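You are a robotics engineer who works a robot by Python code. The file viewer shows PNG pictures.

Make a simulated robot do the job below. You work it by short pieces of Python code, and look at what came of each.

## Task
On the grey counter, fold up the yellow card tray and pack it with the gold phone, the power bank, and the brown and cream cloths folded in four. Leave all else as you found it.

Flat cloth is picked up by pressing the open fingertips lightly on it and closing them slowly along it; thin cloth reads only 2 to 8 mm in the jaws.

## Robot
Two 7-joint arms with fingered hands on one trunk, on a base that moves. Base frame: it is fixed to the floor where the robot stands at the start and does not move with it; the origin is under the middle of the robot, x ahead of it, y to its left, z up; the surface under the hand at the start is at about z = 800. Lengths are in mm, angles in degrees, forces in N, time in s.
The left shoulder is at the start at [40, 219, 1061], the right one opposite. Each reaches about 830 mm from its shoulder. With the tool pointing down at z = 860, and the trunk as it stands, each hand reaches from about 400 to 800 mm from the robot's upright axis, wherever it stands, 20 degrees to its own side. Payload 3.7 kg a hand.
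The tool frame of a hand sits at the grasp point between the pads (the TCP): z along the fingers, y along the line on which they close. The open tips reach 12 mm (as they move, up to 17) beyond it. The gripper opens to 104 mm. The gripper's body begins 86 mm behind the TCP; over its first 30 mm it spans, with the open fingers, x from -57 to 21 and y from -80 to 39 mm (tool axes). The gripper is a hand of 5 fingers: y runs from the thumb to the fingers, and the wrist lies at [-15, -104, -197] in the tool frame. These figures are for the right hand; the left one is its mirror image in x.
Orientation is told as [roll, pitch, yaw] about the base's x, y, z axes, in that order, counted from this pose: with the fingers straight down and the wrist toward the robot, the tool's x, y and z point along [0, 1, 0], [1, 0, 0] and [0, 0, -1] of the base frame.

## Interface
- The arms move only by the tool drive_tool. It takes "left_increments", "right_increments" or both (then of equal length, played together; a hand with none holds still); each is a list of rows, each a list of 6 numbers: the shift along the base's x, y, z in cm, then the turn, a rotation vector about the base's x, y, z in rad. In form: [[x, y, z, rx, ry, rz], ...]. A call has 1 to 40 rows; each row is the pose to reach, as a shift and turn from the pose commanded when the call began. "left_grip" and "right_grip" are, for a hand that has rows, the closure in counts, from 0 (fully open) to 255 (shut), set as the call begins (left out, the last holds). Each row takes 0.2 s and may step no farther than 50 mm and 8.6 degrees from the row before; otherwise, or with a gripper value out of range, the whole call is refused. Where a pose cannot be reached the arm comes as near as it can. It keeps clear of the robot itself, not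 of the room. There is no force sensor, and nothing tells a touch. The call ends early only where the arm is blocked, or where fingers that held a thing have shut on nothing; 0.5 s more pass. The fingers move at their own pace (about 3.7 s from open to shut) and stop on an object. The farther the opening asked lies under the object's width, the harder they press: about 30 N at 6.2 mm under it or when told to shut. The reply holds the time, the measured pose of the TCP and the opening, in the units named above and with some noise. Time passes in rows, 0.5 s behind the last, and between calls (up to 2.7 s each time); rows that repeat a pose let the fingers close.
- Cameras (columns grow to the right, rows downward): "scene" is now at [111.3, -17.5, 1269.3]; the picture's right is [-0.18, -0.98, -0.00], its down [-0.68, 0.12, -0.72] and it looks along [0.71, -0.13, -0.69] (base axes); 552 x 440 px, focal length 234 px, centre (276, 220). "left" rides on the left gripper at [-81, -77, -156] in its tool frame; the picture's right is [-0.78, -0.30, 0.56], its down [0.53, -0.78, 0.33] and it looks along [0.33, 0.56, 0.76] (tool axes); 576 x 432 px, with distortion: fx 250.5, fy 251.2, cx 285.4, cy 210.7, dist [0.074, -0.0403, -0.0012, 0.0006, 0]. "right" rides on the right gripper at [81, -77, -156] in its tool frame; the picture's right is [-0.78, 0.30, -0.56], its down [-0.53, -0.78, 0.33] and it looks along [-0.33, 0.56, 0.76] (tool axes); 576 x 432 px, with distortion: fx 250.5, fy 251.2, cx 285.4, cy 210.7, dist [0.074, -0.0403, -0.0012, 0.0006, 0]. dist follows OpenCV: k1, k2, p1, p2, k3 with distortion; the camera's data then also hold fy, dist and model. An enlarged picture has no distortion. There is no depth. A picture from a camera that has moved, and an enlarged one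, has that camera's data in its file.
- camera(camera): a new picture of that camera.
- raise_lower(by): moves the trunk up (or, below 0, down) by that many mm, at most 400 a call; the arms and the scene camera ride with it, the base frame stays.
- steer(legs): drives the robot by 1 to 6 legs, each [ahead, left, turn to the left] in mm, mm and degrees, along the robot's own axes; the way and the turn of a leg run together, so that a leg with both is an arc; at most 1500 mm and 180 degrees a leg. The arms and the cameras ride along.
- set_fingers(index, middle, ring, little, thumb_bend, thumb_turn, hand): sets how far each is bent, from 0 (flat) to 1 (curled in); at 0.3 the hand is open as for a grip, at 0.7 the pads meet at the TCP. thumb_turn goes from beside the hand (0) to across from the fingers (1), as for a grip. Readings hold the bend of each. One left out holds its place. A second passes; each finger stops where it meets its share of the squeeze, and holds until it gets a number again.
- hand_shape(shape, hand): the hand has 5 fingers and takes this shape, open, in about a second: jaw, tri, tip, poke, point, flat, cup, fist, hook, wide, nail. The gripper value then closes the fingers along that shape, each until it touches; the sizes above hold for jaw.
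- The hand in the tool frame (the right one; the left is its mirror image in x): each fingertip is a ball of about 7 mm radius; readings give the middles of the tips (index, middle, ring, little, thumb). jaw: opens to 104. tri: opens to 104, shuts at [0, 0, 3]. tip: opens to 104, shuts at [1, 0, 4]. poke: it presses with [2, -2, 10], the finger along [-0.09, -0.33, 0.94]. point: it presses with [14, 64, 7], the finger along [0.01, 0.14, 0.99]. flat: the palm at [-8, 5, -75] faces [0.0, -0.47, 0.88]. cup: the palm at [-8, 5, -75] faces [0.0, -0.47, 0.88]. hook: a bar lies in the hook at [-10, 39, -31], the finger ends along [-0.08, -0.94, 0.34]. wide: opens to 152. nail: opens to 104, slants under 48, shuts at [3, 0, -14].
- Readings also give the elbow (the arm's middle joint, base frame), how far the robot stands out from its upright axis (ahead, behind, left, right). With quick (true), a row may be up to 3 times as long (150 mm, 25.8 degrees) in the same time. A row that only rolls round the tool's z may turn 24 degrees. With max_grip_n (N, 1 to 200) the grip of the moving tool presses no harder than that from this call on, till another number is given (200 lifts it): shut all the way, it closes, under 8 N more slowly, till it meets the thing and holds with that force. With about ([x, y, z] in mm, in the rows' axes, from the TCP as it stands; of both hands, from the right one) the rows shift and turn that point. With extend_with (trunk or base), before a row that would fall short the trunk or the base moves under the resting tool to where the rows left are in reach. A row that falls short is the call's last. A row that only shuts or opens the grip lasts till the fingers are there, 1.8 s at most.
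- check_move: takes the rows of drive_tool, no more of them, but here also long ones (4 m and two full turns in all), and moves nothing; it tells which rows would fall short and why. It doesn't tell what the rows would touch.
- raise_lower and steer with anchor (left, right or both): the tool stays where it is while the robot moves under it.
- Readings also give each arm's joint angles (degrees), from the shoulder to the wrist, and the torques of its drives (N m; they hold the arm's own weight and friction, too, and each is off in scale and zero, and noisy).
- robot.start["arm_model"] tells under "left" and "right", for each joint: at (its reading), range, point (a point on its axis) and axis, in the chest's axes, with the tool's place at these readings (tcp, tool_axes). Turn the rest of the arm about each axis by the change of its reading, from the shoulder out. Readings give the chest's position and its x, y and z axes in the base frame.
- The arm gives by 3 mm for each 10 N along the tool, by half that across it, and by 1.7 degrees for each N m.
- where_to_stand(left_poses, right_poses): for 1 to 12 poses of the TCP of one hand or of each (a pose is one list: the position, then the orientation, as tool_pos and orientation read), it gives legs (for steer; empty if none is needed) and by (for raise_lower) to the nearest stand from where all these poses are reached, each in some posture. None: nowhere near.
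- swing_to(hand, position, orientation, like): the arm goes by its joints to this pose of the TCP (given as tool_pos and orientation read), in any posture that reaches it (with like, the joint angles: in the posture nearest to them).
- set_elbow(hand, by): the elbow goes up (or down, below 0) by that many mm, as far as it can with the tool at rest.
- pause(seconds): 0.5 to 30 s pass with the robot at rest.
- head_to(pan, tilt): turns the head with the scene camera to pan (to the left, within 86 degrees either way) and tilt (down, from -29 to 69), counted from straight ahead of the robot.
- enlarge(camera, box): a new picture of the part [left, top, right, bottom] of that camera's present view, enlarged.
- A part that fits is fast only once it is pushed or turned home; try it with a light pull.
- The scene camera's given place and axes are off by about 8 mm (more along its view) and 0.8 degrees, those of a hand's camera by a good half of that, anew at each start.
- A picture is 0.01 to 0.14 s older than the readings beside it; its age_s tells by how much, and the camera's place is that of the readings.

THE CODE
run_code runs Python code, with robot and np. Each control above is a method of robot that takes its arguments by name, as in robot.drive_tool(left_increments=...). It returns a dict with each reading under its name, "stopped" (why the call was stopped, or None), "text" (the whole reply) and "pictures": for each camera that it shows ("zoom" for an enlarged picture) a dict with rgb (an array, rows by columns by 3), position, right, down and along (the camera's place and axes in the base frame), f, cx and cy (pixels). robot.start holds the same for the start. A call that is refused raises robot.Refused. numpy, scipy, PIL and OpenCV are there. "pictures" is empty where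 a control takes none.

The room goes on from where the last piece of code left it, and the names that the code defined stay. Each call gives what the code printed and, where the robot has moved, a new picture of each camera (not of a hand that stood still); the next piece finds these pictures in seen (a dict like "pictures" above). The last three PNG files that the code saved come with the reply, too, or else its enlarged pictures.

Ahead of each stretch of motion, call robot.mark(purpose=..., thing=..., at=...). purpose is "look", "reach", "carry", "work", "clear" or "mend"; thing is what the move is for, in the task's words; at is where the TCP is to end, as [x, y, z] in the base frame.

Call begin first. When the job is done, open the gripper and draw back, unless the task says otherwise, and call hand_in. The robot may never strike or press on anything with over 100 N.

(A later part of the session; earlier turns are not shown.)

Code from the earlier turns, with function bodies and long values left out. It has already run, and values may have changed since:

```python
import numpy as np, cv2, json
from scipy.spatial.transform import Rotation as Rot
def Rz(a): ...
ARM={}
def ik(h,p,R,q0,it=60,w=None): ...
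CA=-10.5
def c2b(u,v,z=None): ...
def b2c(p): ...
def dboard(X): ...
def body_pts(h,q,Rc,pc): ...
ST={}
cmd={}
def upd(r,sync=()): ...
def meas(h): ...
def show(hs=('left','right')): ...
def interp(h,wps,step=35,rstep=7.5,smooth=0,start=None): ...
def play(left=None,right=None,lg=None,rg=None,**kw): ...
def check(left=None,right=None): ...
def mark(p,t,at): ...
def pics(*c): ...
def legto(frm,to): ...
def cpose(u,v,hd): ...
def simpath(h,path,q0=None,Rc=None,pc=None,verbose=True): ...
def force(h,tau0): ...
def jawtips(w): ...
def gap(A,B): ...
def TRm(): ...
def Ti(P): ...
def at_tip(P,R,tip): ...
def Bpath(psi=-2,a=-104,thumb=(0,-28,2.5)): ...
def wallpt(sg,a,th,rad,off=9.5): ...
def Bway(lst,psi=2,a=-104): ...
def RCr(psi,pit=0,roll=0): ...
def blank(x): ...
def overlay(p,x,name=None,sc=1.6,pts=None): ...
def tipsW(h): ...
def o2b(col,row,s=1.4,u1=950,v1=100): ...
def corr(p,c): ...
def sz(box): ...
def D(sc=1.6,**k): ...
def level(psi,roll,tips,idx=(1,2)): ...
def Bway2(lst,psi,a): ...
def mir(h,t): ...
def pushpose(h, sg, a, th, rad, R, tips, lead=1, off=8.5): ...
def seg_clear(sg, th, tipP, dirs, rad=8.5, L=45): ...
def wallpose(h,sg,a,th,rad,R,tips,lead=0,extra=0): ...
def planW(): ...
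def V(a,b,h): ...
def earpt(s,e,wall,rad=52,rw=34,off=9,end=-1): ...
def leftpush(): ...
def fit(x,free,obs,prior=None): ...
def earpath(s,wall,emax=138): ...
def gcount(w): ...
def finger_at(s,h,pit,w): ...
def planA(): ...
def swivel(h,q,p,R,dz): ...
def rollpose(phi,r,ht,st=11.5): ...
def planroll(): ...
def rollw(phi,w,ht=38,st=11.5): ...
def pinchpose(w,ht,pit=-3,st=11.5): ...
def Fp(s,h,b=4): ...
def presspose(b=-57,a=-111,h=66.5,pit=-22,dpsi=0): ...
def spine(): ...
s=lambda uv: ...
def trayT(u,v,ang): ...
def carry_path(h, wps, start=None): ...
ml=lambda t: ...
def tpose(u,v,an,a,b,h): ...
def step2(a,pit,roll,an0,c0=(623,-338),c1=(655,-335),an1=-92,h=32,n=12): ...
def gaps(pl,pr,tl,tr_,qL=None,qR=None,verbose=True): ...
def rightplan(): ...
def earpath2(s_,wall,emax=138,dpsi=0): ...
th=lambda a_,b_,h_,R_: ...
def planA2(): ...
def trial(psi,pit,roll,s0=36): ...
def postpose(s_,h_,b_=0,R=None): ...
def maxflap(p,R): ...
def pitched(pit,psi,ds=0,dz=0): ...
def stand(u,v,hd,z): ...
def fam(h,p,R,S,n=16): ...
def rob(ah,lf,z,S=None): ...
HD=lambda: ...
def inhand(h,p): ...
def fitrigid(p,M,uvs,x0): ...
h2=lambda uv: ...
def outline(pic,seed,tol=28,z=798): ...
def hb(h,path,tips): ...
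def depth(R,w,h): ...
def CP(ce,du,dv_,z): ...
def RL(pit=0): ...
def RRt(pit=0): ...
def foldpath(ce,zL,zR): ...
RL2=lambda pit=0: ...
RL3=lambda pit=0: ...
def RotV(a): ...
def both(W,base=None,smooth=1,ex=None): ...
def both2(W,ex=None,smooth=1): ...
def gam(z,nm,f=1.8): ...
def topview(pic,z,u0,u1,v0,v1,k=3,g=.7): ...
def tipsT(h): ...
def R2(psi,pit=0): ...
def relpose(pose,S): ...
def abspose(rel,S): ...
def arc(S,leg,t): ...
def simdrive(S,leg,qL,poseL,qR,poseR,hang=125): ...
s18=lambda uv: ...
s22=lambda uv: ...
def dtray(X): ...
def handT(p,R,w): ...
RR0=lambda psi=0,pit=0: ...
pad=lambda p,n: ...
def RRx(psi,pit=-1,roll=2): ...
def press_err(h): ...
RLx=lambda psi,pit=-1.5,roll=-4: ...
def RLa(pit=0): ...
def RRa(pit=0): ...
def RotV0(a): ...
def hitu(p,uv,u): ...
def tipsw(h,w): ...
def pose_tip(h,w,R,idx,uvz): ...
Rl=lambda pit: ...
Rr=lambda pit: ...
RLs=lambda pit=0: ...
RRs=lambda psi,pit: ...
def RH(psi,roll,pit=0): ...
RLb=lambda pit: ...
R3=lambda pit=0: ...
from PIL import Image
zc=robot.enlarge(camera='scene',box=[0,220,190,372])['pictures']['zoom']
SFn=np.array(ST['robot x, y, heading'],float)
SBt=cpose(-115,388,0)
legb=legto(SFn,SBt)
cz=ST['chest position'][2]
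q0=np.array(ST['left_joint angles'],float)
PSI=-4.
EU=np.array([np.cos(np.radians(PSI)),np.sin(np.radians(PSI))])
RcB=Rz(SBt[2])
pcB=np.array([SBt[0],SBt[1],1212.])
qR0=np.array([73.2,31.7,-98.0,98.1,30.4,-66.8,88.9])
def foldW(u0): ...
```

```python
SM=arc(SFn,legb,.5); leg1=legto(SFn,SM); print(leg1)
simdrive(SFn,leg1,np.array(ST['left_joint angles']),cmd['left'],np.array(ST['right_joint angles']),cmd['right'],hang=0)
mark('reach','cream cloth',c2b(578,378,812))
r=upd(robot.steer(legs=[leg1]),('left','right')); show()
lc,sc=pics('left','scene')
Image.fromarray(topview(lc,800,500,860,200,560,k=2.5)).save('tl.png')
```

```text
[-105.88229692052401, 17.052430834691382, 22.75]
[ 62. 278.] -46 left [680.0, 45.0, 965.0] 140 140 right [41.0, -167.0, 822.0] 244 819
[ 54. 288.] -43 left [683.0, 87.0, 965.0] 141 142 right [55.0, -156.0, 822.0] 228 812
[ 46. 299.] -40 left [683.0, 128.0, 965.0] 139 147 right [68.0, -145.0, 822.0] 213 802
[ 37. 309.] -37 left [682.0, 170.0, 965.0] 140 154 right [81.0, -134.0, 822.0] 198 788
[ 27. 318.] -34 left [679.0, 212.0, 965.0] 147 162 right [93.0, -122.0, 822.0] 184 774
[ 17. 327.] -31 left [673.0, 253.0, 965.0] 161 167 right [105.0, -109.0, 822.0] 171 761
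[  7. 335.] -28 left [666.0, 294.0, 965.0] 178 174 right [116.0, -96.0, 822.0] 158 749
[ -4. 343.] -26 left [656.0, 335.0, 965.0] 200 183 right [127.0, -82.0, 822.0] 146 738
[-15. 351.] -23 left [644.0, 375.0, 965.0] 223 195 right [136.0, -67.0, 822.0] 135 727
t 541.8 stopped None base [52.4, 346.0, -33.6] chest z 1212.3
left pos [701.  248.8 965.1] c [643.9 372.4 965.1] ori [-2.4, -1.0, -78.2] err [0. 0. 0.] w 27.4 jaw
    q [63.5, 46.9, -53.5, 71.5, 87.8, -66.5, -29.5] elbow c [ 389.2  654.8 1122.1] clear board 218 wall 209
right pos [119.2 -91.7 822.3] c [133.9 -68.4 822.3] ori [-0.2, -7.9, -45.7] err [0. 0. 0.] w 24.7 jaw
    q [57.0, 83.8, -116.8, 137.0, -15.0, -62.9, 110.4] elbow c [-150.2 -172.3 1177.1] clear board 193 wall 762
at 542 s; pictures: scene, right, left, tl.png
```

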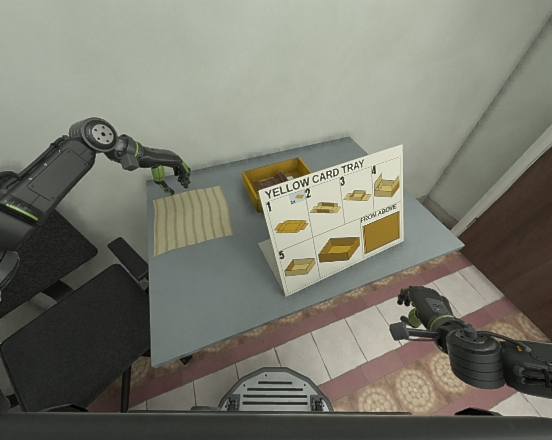

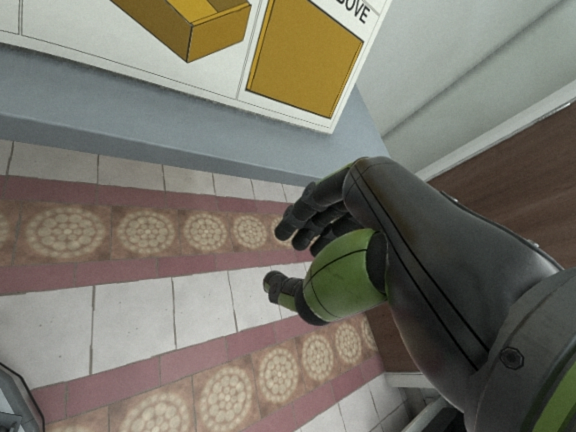

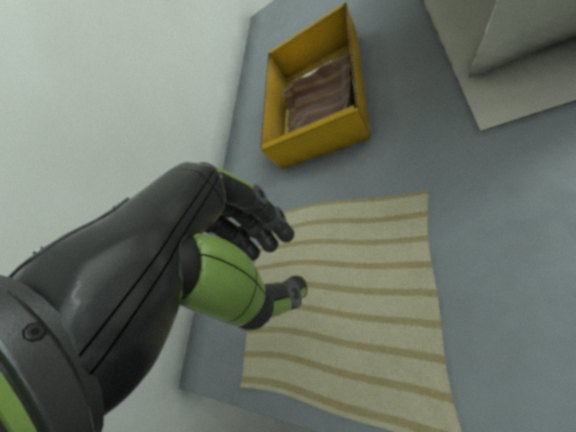

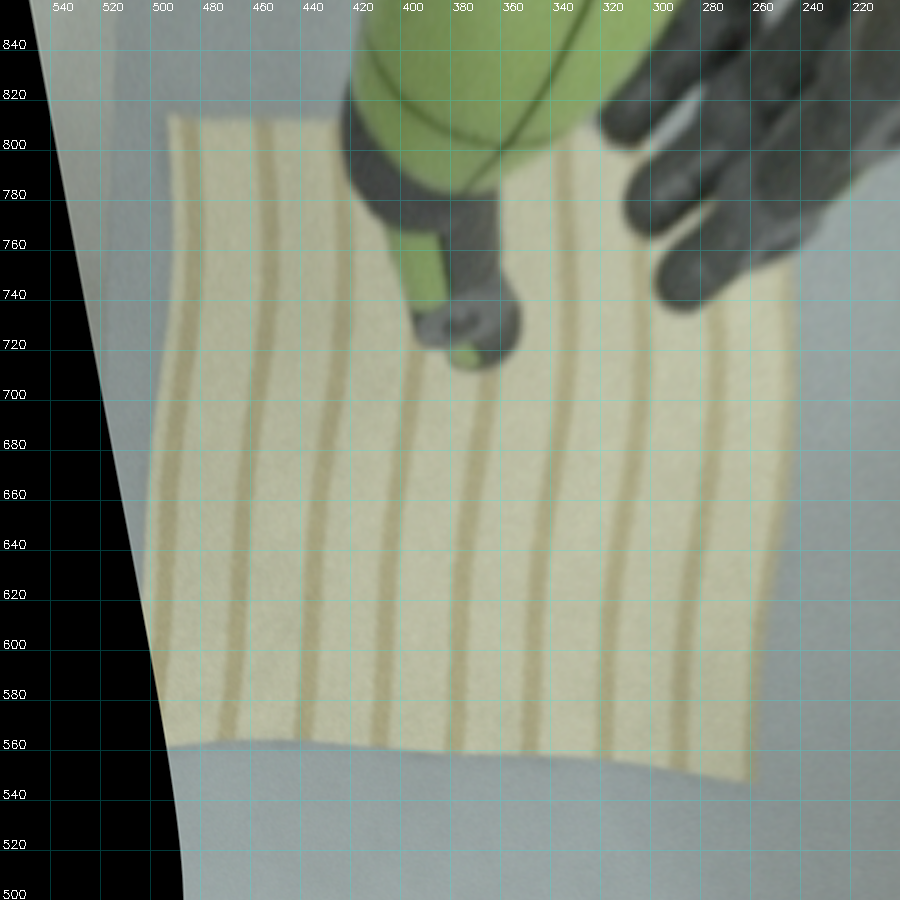

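```python
Rd=R2(-92,0)
mark('reach','cream cloth',c2b(580,383,811))
p=interp('left',[(c2b(592,382,870),Rd,8),(c2b(580,383,830),None,3),(c2b(580,383,812),None,3)],step=20,smooth=1)
pd_=interp('left',[(c2b(359,409,810),Rd)],step=20,start=p[-1])
check(left=p+pd_)
r=play(p,lg=gcount(95)); print('press',press_err('left'),ST['left_width'])
P,R=meas('left'); print([b2c(P+R@np.array(t)).round(1).tolist() for t in ST['left_fingertips']])
```

```text
left every row is in reach
left fingertips at the last pose, as now bent (base frame): [[418.0, 318.0, 807.0], [434.0, 315.0, 806.0], [450.0, 311.0, 809.0], [465.0, 305.0, 821.0], [432.0, 357.0, 807.0]]
press 0.5 96.2
[[572.1, 328.2, 809.1], [587.9, 326.9, 808.8], [604.0, 326.2, 811.6], [621.6, 328.8, 828.4], [580.7, 437.0, 808.7]]
at 545 s; pictures: scene, left
```

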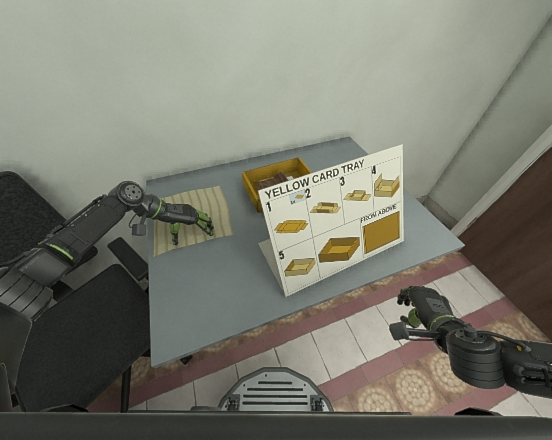

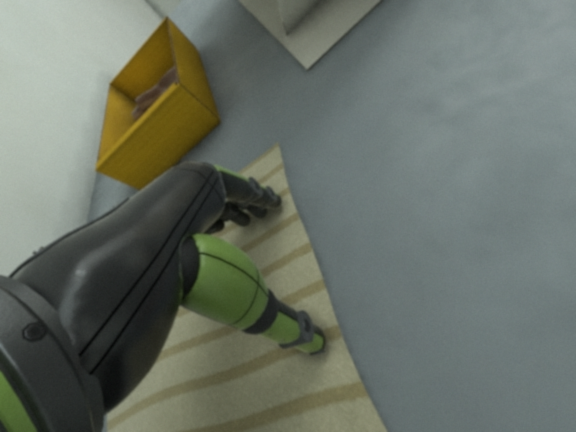

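```python
mark('work','cream cloth',c2b(359,409,810))
p=interp('left',[(c2b(580,383,809.6),Rd,1),(c2b(574,383.7,809.6),None,1),(c2b(480,394.8,809.6),None,6)])
r=play(p); print('press',press_err('left'),ST['left_width'])
sc,=pics('scene')
z=robot.enlarge(camera='scene',box=[120,170,290,330])['pictures']['zoom']; gam(z,'z.png',2)
```

```text
press 2.3999999999999773 95.8
at 547 s; pictures: scene, left, z.png
```

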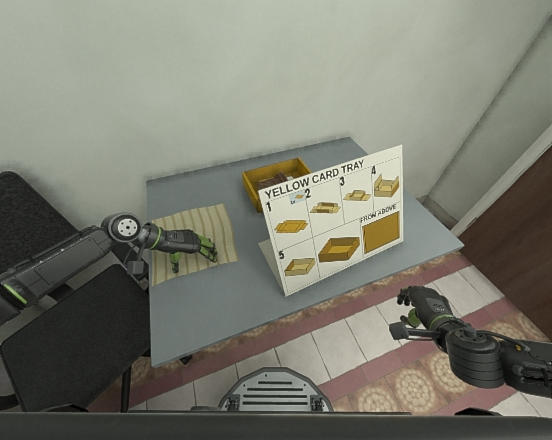

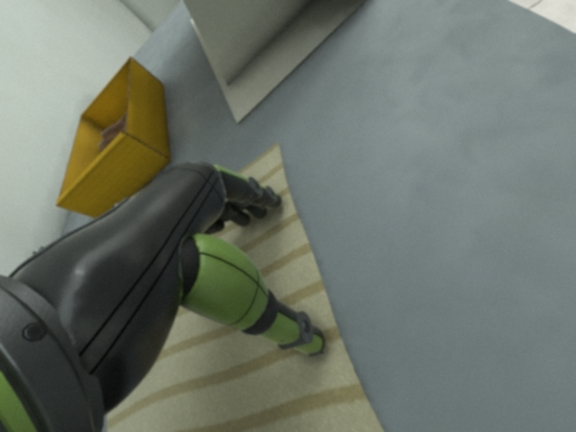

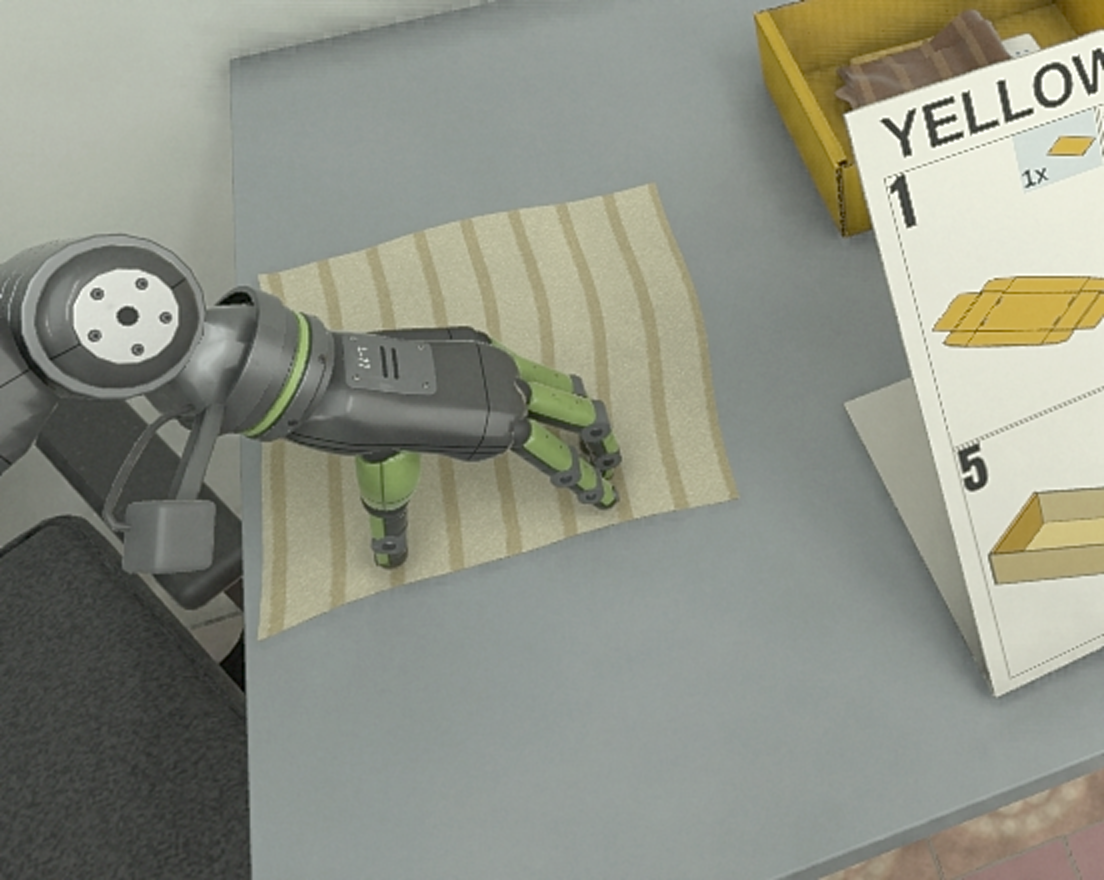

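```python
p=interp('left',[(c2b(365,408.3,809.7),None,7),(c2b(359,409,809.7),None,1)])
r=play(p); print('press',press_err('left'))
hovL=(c2b(468,505,862),RL3())
p=interp('left',[(c2b(359,409,822),Rd,1),(c2b(372,420,850),None,2),hovL],step=25,rstep=7.5,smooth=1)
check(left=p); o=simpath('left',p)
mark('reach','cream cloth',hovL[0])
r=play(p,lg=gcount(30)); show(('left',))
lc,sc=pics('left','scene')
z=robot.enlarge(camera='scene',box=[130,200,290,350])['pictures']['zoom']; gam(z,'z.png',2)
Image.fromarray(topview(lc,800,300,620,230,560,k=2.6)).save('tl.png')
```

```text
press 2.0
left every row is in reach
left fingertips at the last pose, as now bent (base frame): [[604.0, 391.0, 859.0], [608.0, 408.0, 858.0], [613.0, 424.0, 861.0], [615.0, 441.0, 877.0], [498.0, 425.0, 858.0]]
left end q [ 13.1  76.8 -43.1 129.2  22.4 -63.4  83.1] elbow c [ 259.9  803.3 1133.5] min board 190 wall 412 err 0.1
t 552.5 stopped None base [52.3, 346.0, -33.6] chest z 1213.3
left pos [551.9 411.1 862.2] c [467.7 504.8 862.2] ori [-3.6, -1.3, -14.4] err [-0.3 -0.2  0.2] w 29.8 jaw
    q [10.9, 77.0, -41.0, 129.7, 21.7, -63.2, 83.5] elbow c [ 258.9  803.7 1134.2] clear board 213 wall 414
at 552 s; pictures: scene, left, z.png, tl.png
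```

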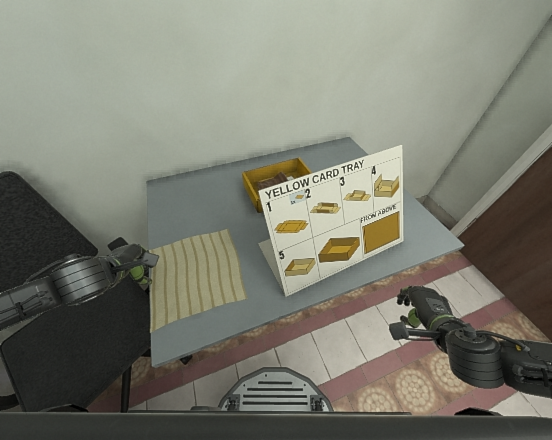

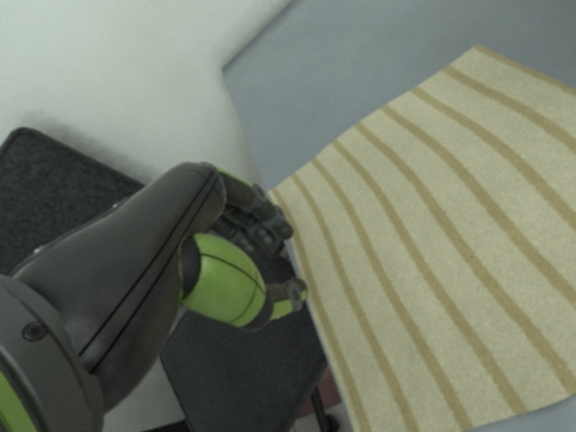

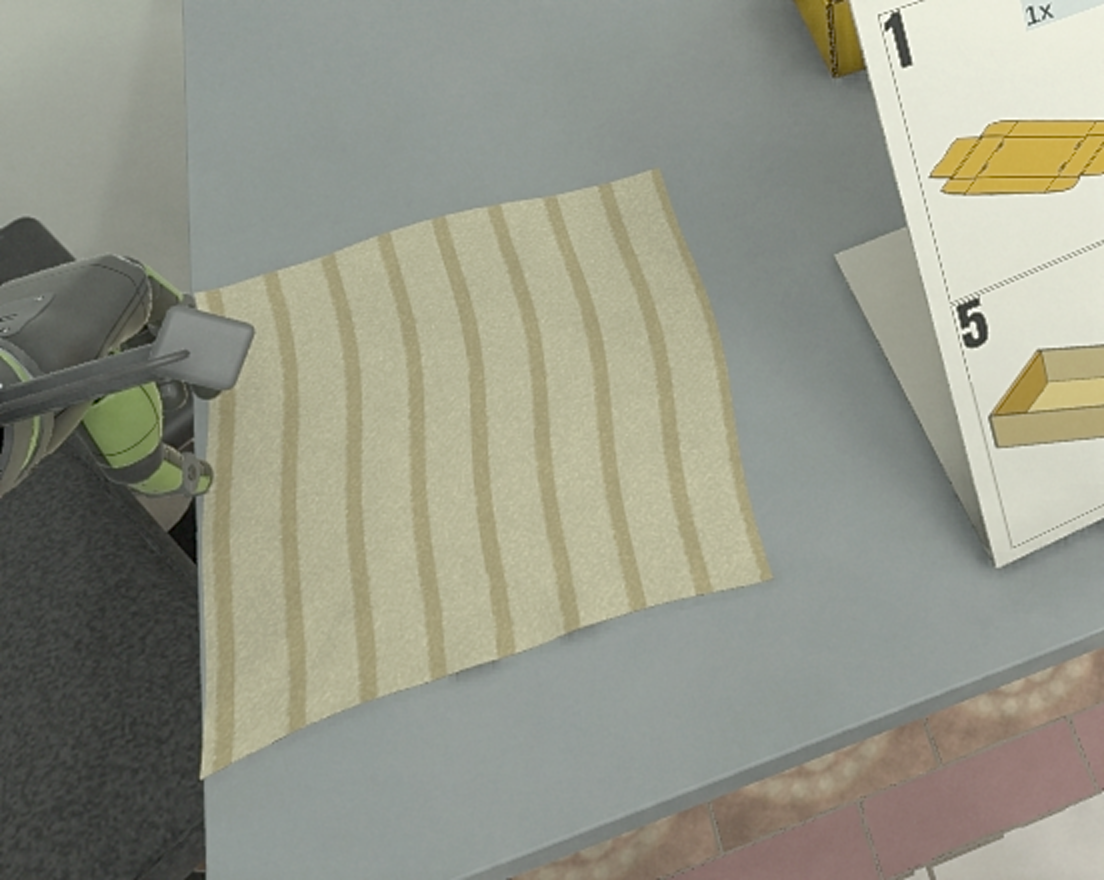

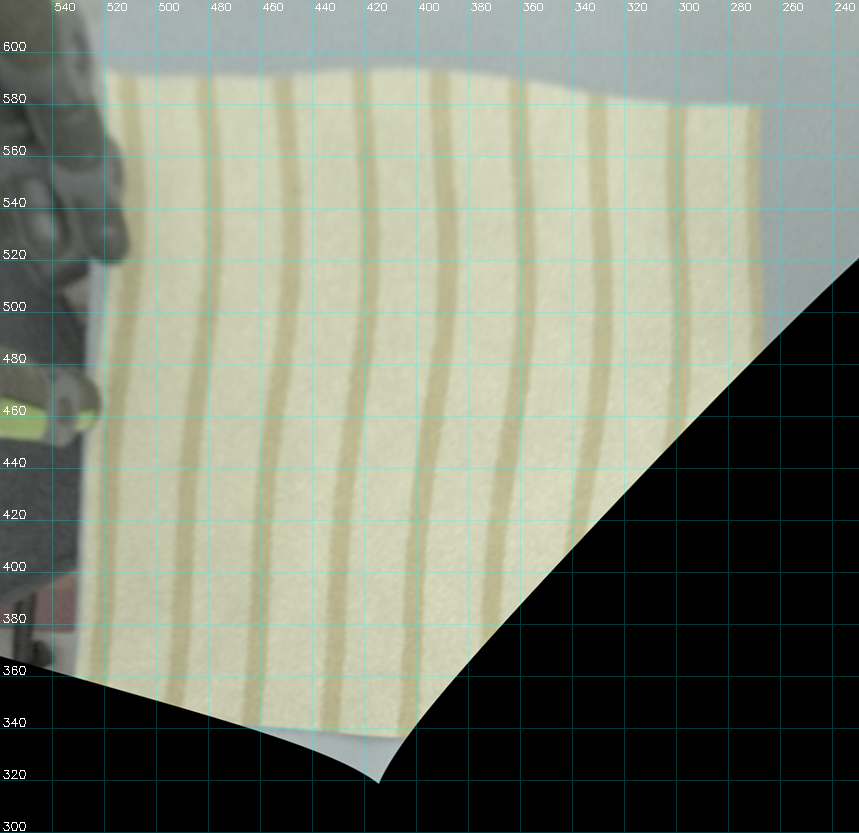

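```python
SMn=np.array(ST['robot x, y, heading'],float); leg2=legto(SMn,SBt); print(leg2)
r=upd(robot.steer(legs=[leg2],anchor='left'),('left','right')); show()
lc,sc=pics('left','scene')
z=robot.enlarge(camera='scene',box=[210,165,350,277])['pictures']['zoom']; gam(z,'z.png',2)
Image.fromarray(topview(z,799,300,640,230,560,k=2.6)).save('tv.png')
Image.fromarray(topview(lc,800,300,640,230,560,k=2.6)).save('tl.png')
```

```text
[-109.67995933383277, 16.905136425224413, 23.1]
t 556.1 stopped None base [-43.0, 403.6, -10.6] chest z 1211.8
left pos [552.5 410.  862. ] c [468.5 503.8 862. ] ori [-3.7, -0.9, -14.5] err [0. 0. 0.] w 29.8 jaw
    q [47.8, 27.5, -55.0, 87.5, 28.8, -68.0, 46.0] elbow c [ 147.1  737.2 1027.1] clear board 212 wall 413
right pos [189.5  26.5 822.4] c [181.5  60.6 822.4] ori [-0.2, -7.9, -22.8] err [0. 0. 0.] w 24.7 jaw
    q [57.1, 83.8, -116.7, 137.1, -14.8, -62.9, 110.2] elbow c [ -40.3 -144.8 1177. ] clear board 147 wall 714
at 556 s; pictures: scene, right, z.png, tv.png, tl.png
```

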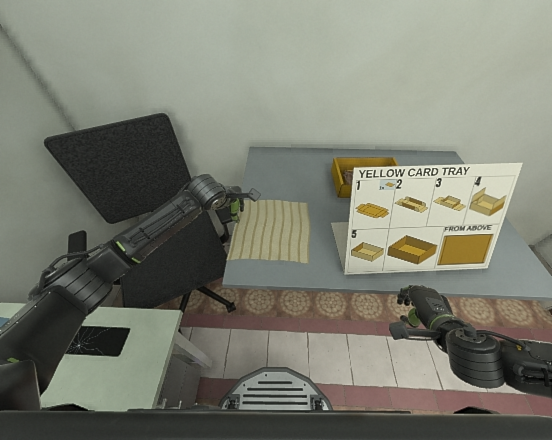

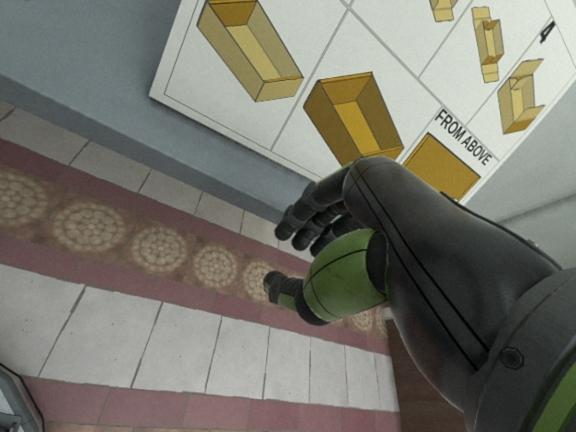

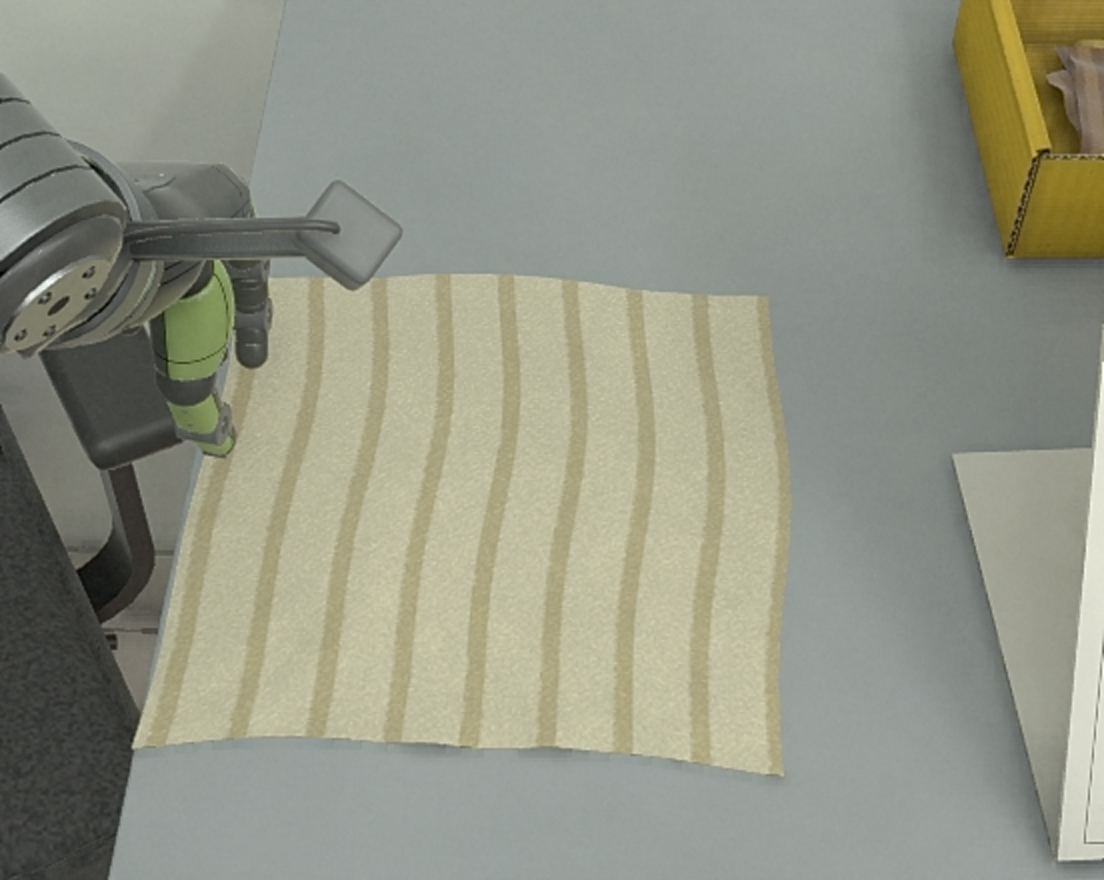

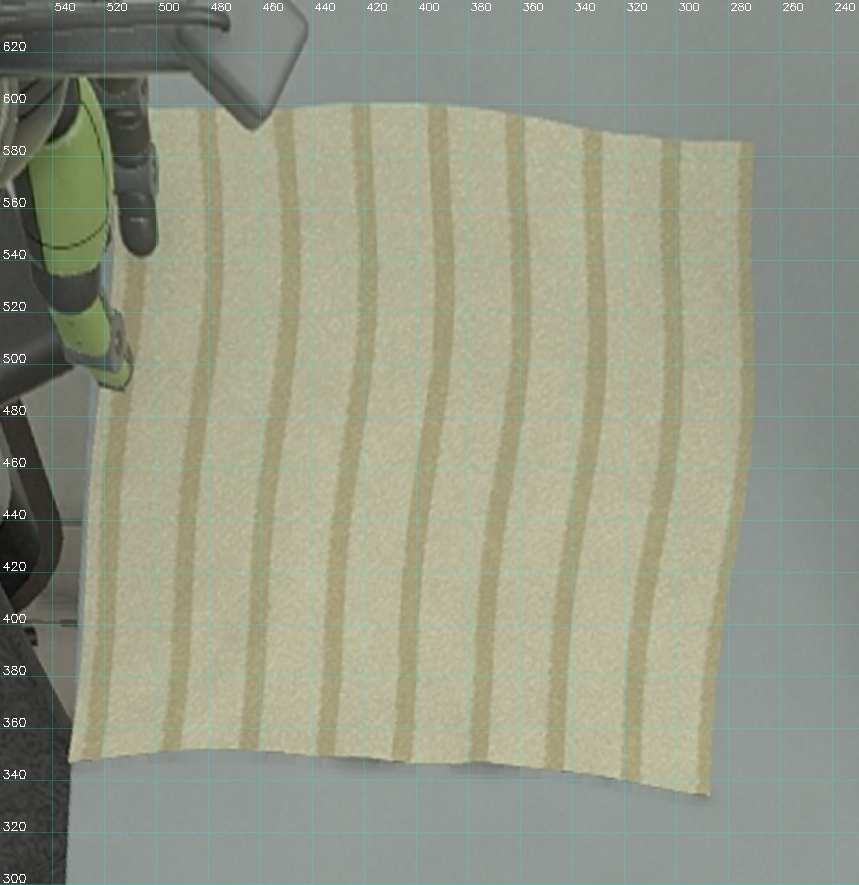

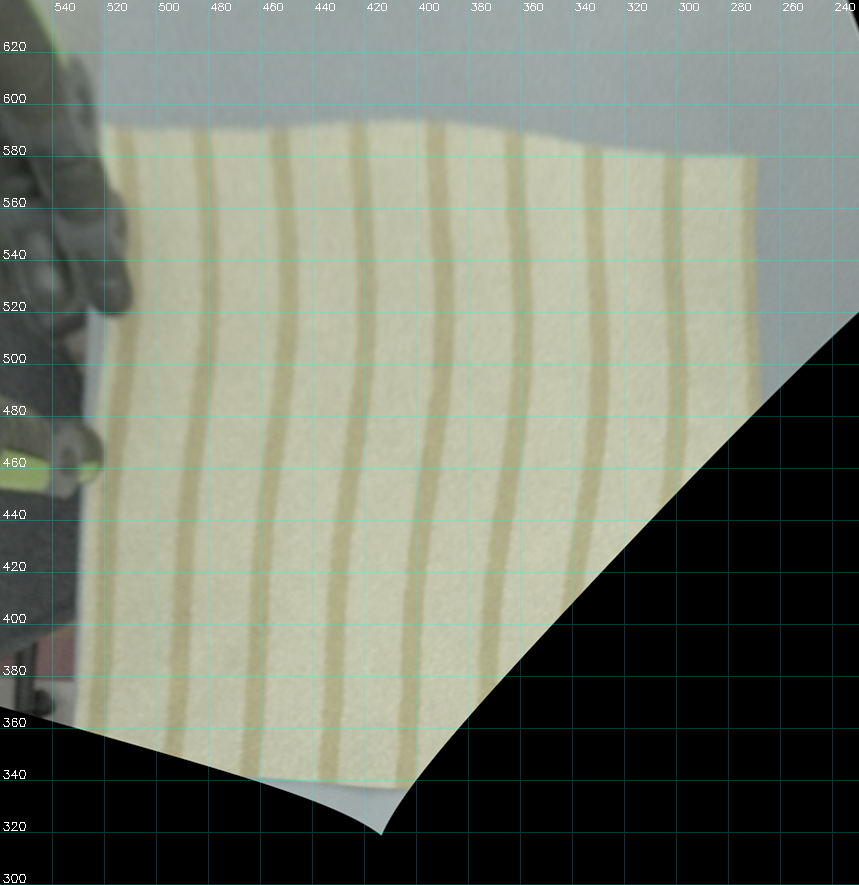

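```python
hovR=(c2b(453,292,850),RRt())
wp=[(c2b(213,179,840),Rot.from_rotvec(.3*Rot.from_matrix(RRt()@cmd['right'][1].T).as_rotvec()).as_matrix()@cmd['right'][1]),(c2b(250,272,860),RRt(-4)),(c2b(330,308,864),RRt()),(c2b(400,300,860),None),hovR]
pr=interp('right',wp,step=36,rstep=7,smooth=1)
pl=interp('left',[(c2b(466,503.5,850),RL3(),3)]); pl=[cmd['left']]*(len(pr)-len(pl))+pl
check(left=pl,right=pr); gaps(pl,pr,jawtips(30),jawtips(30)); print(hb('right',pr,jawtips(30)),len(pr))
```

```text
left every row is in reach
left fingertips at the last pose, as now bent (base frame): [[570.0, 399.0, 847.0], [575.0, 415.0, 846.0], [580.0, 431.0, 849.0], [585.0, 447.0, 860.0], [528.0, 416.0, 846.0]]
right every row is in reach
right fingertips at the last pose, as now bent (base frame): [[519.0, 206.0, 846.0], [514.0, 189.0, 846.0], [511.0, 173.0, 848.0], [508.0, 157.0, 859.0], [479.0, 209.0, 847.0]]
left end q [ 46.8  27.  -55.6  86.4  27.6 -66.6  46.4] elbow c [ 144.3  735.4 1022.1] min board 210 wall 411 err 0.0
right end q [ 72.9  28.3 -96.3  87.6  37.9 -61.4  81.1] elbow c [ 196.6   34.9 1125.6] min board 30 wall 428 err 0.0
gaps [303, 279, 255, 231, 210, 189, 168, 137, 104, 71, 40, 14, -2, -4]
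35.63819459250088 14
at 556 s; pictures: scene
```

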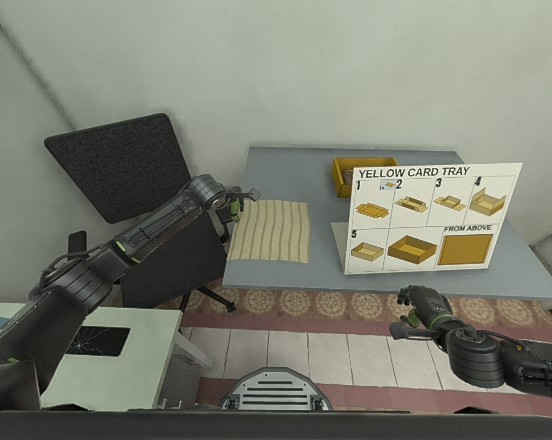

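```python
mark('reach','cream cloth',hovR[0])
r=play(pl,pr,rg=gcount(30)); show()
lc,rc=pics('left','right')
Image.fromarray(topview(rc,797.5,300,640,230,560,k=2.6)).save('tr.png')
Image.fromarray(topview(lc,800,300,640,230,560,k=2.6)).save('tl.png')
```

```text
t 559.8 stopped None base [-42.9, 403.5, -10.6] chest z 1211.2
left pos [550.3 410.4 849.5] c [466.3 503.8 849.5] ori [-3.8, -0.9, -14.5] err [ 0.3  0.3 -0.5] w 29.8 jaw
    q [46.5, 27.6, -55.3, 87.6, 27.7, -66.9, 46.7] elbow c [ 142.8  738.3 1021. ] clear board 212 wall 415
right pos [499.1 204.4 849.9] c [453.5 291.9 849.9] ori [2.9, 0.1, -14.7] err [ 0.5 -0.2 -0.1] w 30.1 jaw
    q [72.9, 28.5, -95.9, 88.6, 37.5, -62.4, 81.4] elbow c [ 196.1   33.2 1124.8] clear board 32 wall 429
at 560 s; pictures: scene, right, left, tr.png, tl.png
```

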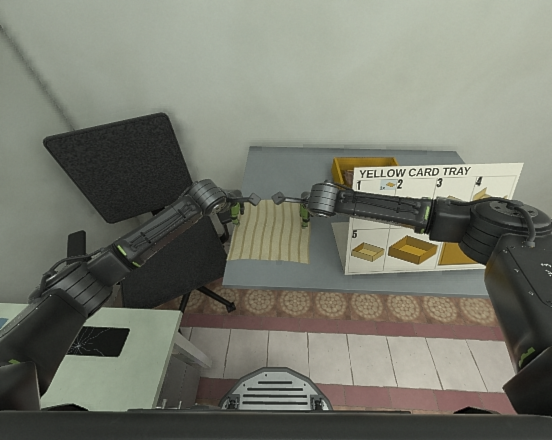

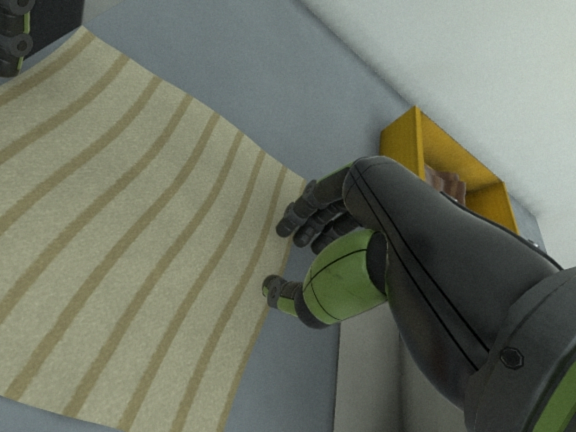

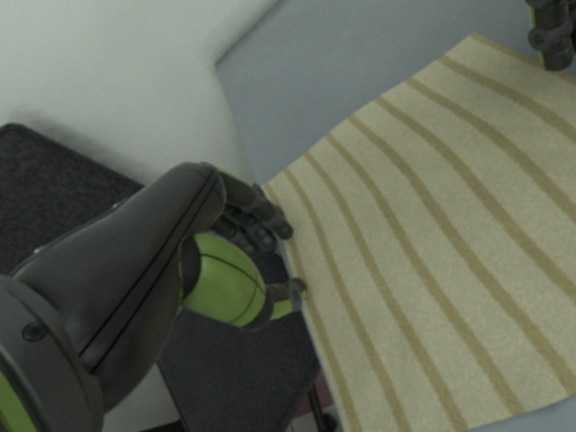

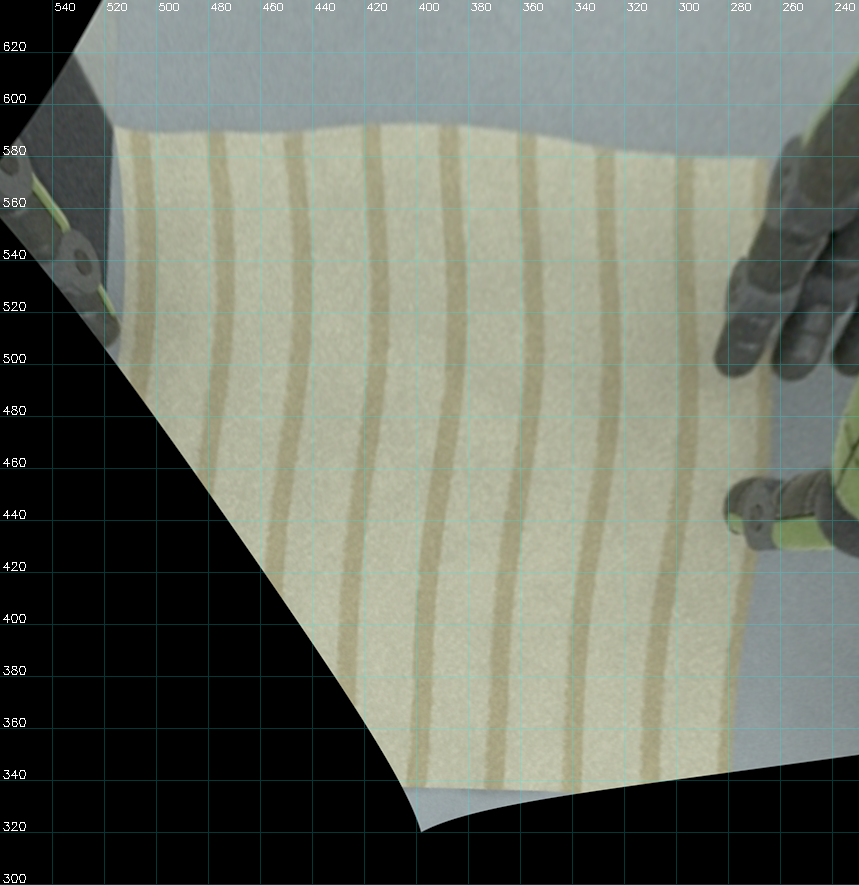

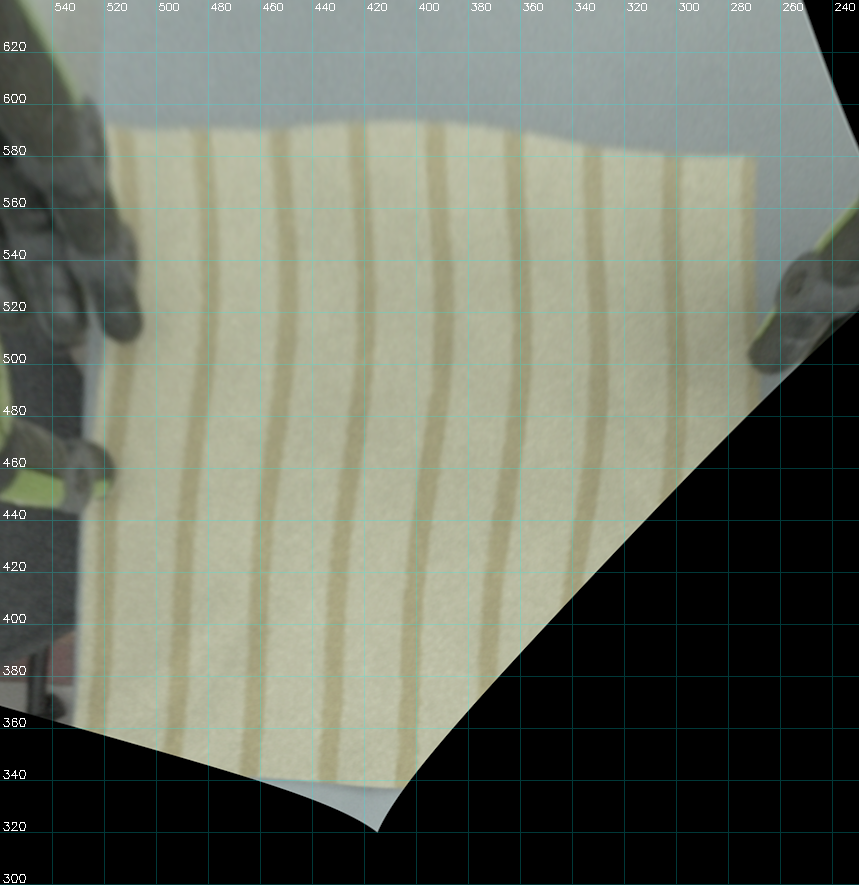

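```python
B0={'left':(c2b(465.5,501.8,810),RL3()),'right':(c2b(453.7,290.2,807),RRt())}
pl,pr=both2([(0,0,12,0,2),(0,0,0,0,2)],smooth=0)
mark('reach','cream cloth',B0['left'][0])
r=play(pl,pr); print('press',press_err('left'),press_err('right'))
for h in('left','right'):
    P,R=meas(h); print(h,[b2c(P+R@np.array(t)).round(1).tolist() for t in ST[h+'_fingertips']])
```

```text
press 2.6000000000000227 2.2000000000000455
left [[487.5, 493.7, 809.7], [488.5, 510.6, 808.2], [489.9, 527.8, 811.7], [493.0, 544.0, 821.7], [442.3, 502.7, 809.2]]
right [[476.9, 295.0, 805.8], [475.5, 277.4, 805.2], [474.7, 262.0, 808.2], [474.3, 244.9, 819.6], [431.0, 291.7, 805.6]]
at 561 s; pictures: scene, right, left
```

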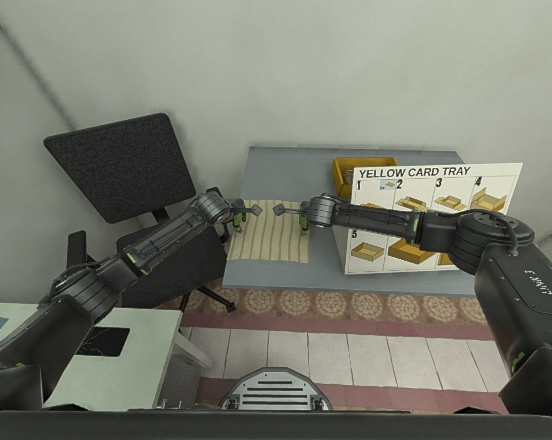

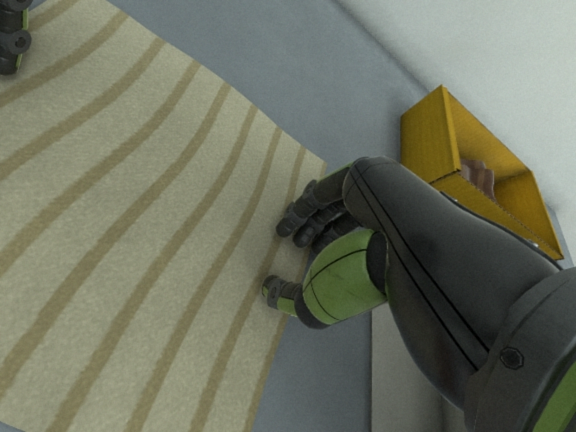

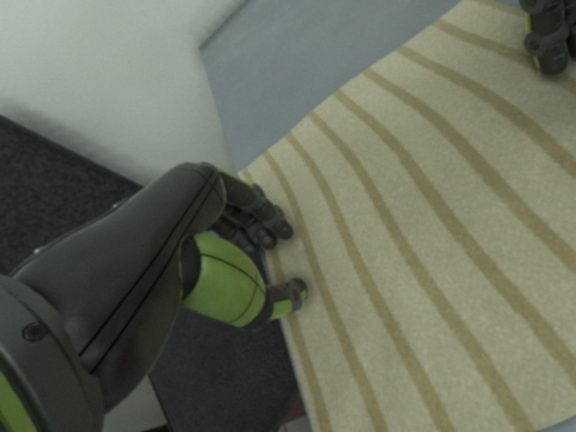

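```python
mark('work','cream cloth',B0['left'][0])
r=play([cmd['left']]*8,[cmd['right']]*8,lg=255,rg=255)
print(ST['left_width'],ST['right_width'],press_err('left'),press_err('right'))
print(ST['left_fingertips'],ST['right_fingertips'])
z=robot.enlarge(camera='scene',box=[210,175,330,271])['pictures']['zoom']; gam(z,'z.png',2)
zl=robot.enlarge(camera='left',box=[200,130,460,330])['pictures']['zoom']; gam(zl,'zl.png',1.5)
zr=robot.enlarge(camera='right',box=[110,130,370,330])['pictures']['zoom']; gam(zr,'zr.png',1.5)
```

```text
0.0 0.0 2.7999999999999545 3.5
[[-7.0, 1.8, 3.3], [11.2, 2.9, 4.6], [26.4, -0.5, 0.6], [43.1, 2.4, -11.6], [-0.4, -4.8, 2.6]] [[3.0, 2.7, 4.0], [-12.2, 2.5, 4.0], [-27.4, 0.2, -0.1], [-42.7, 2.0, -12.2], [-2.9, -8.1, 3.3]]
at 564 s; pictures: scene, right, left, z.png, zl.png, zr.png
```

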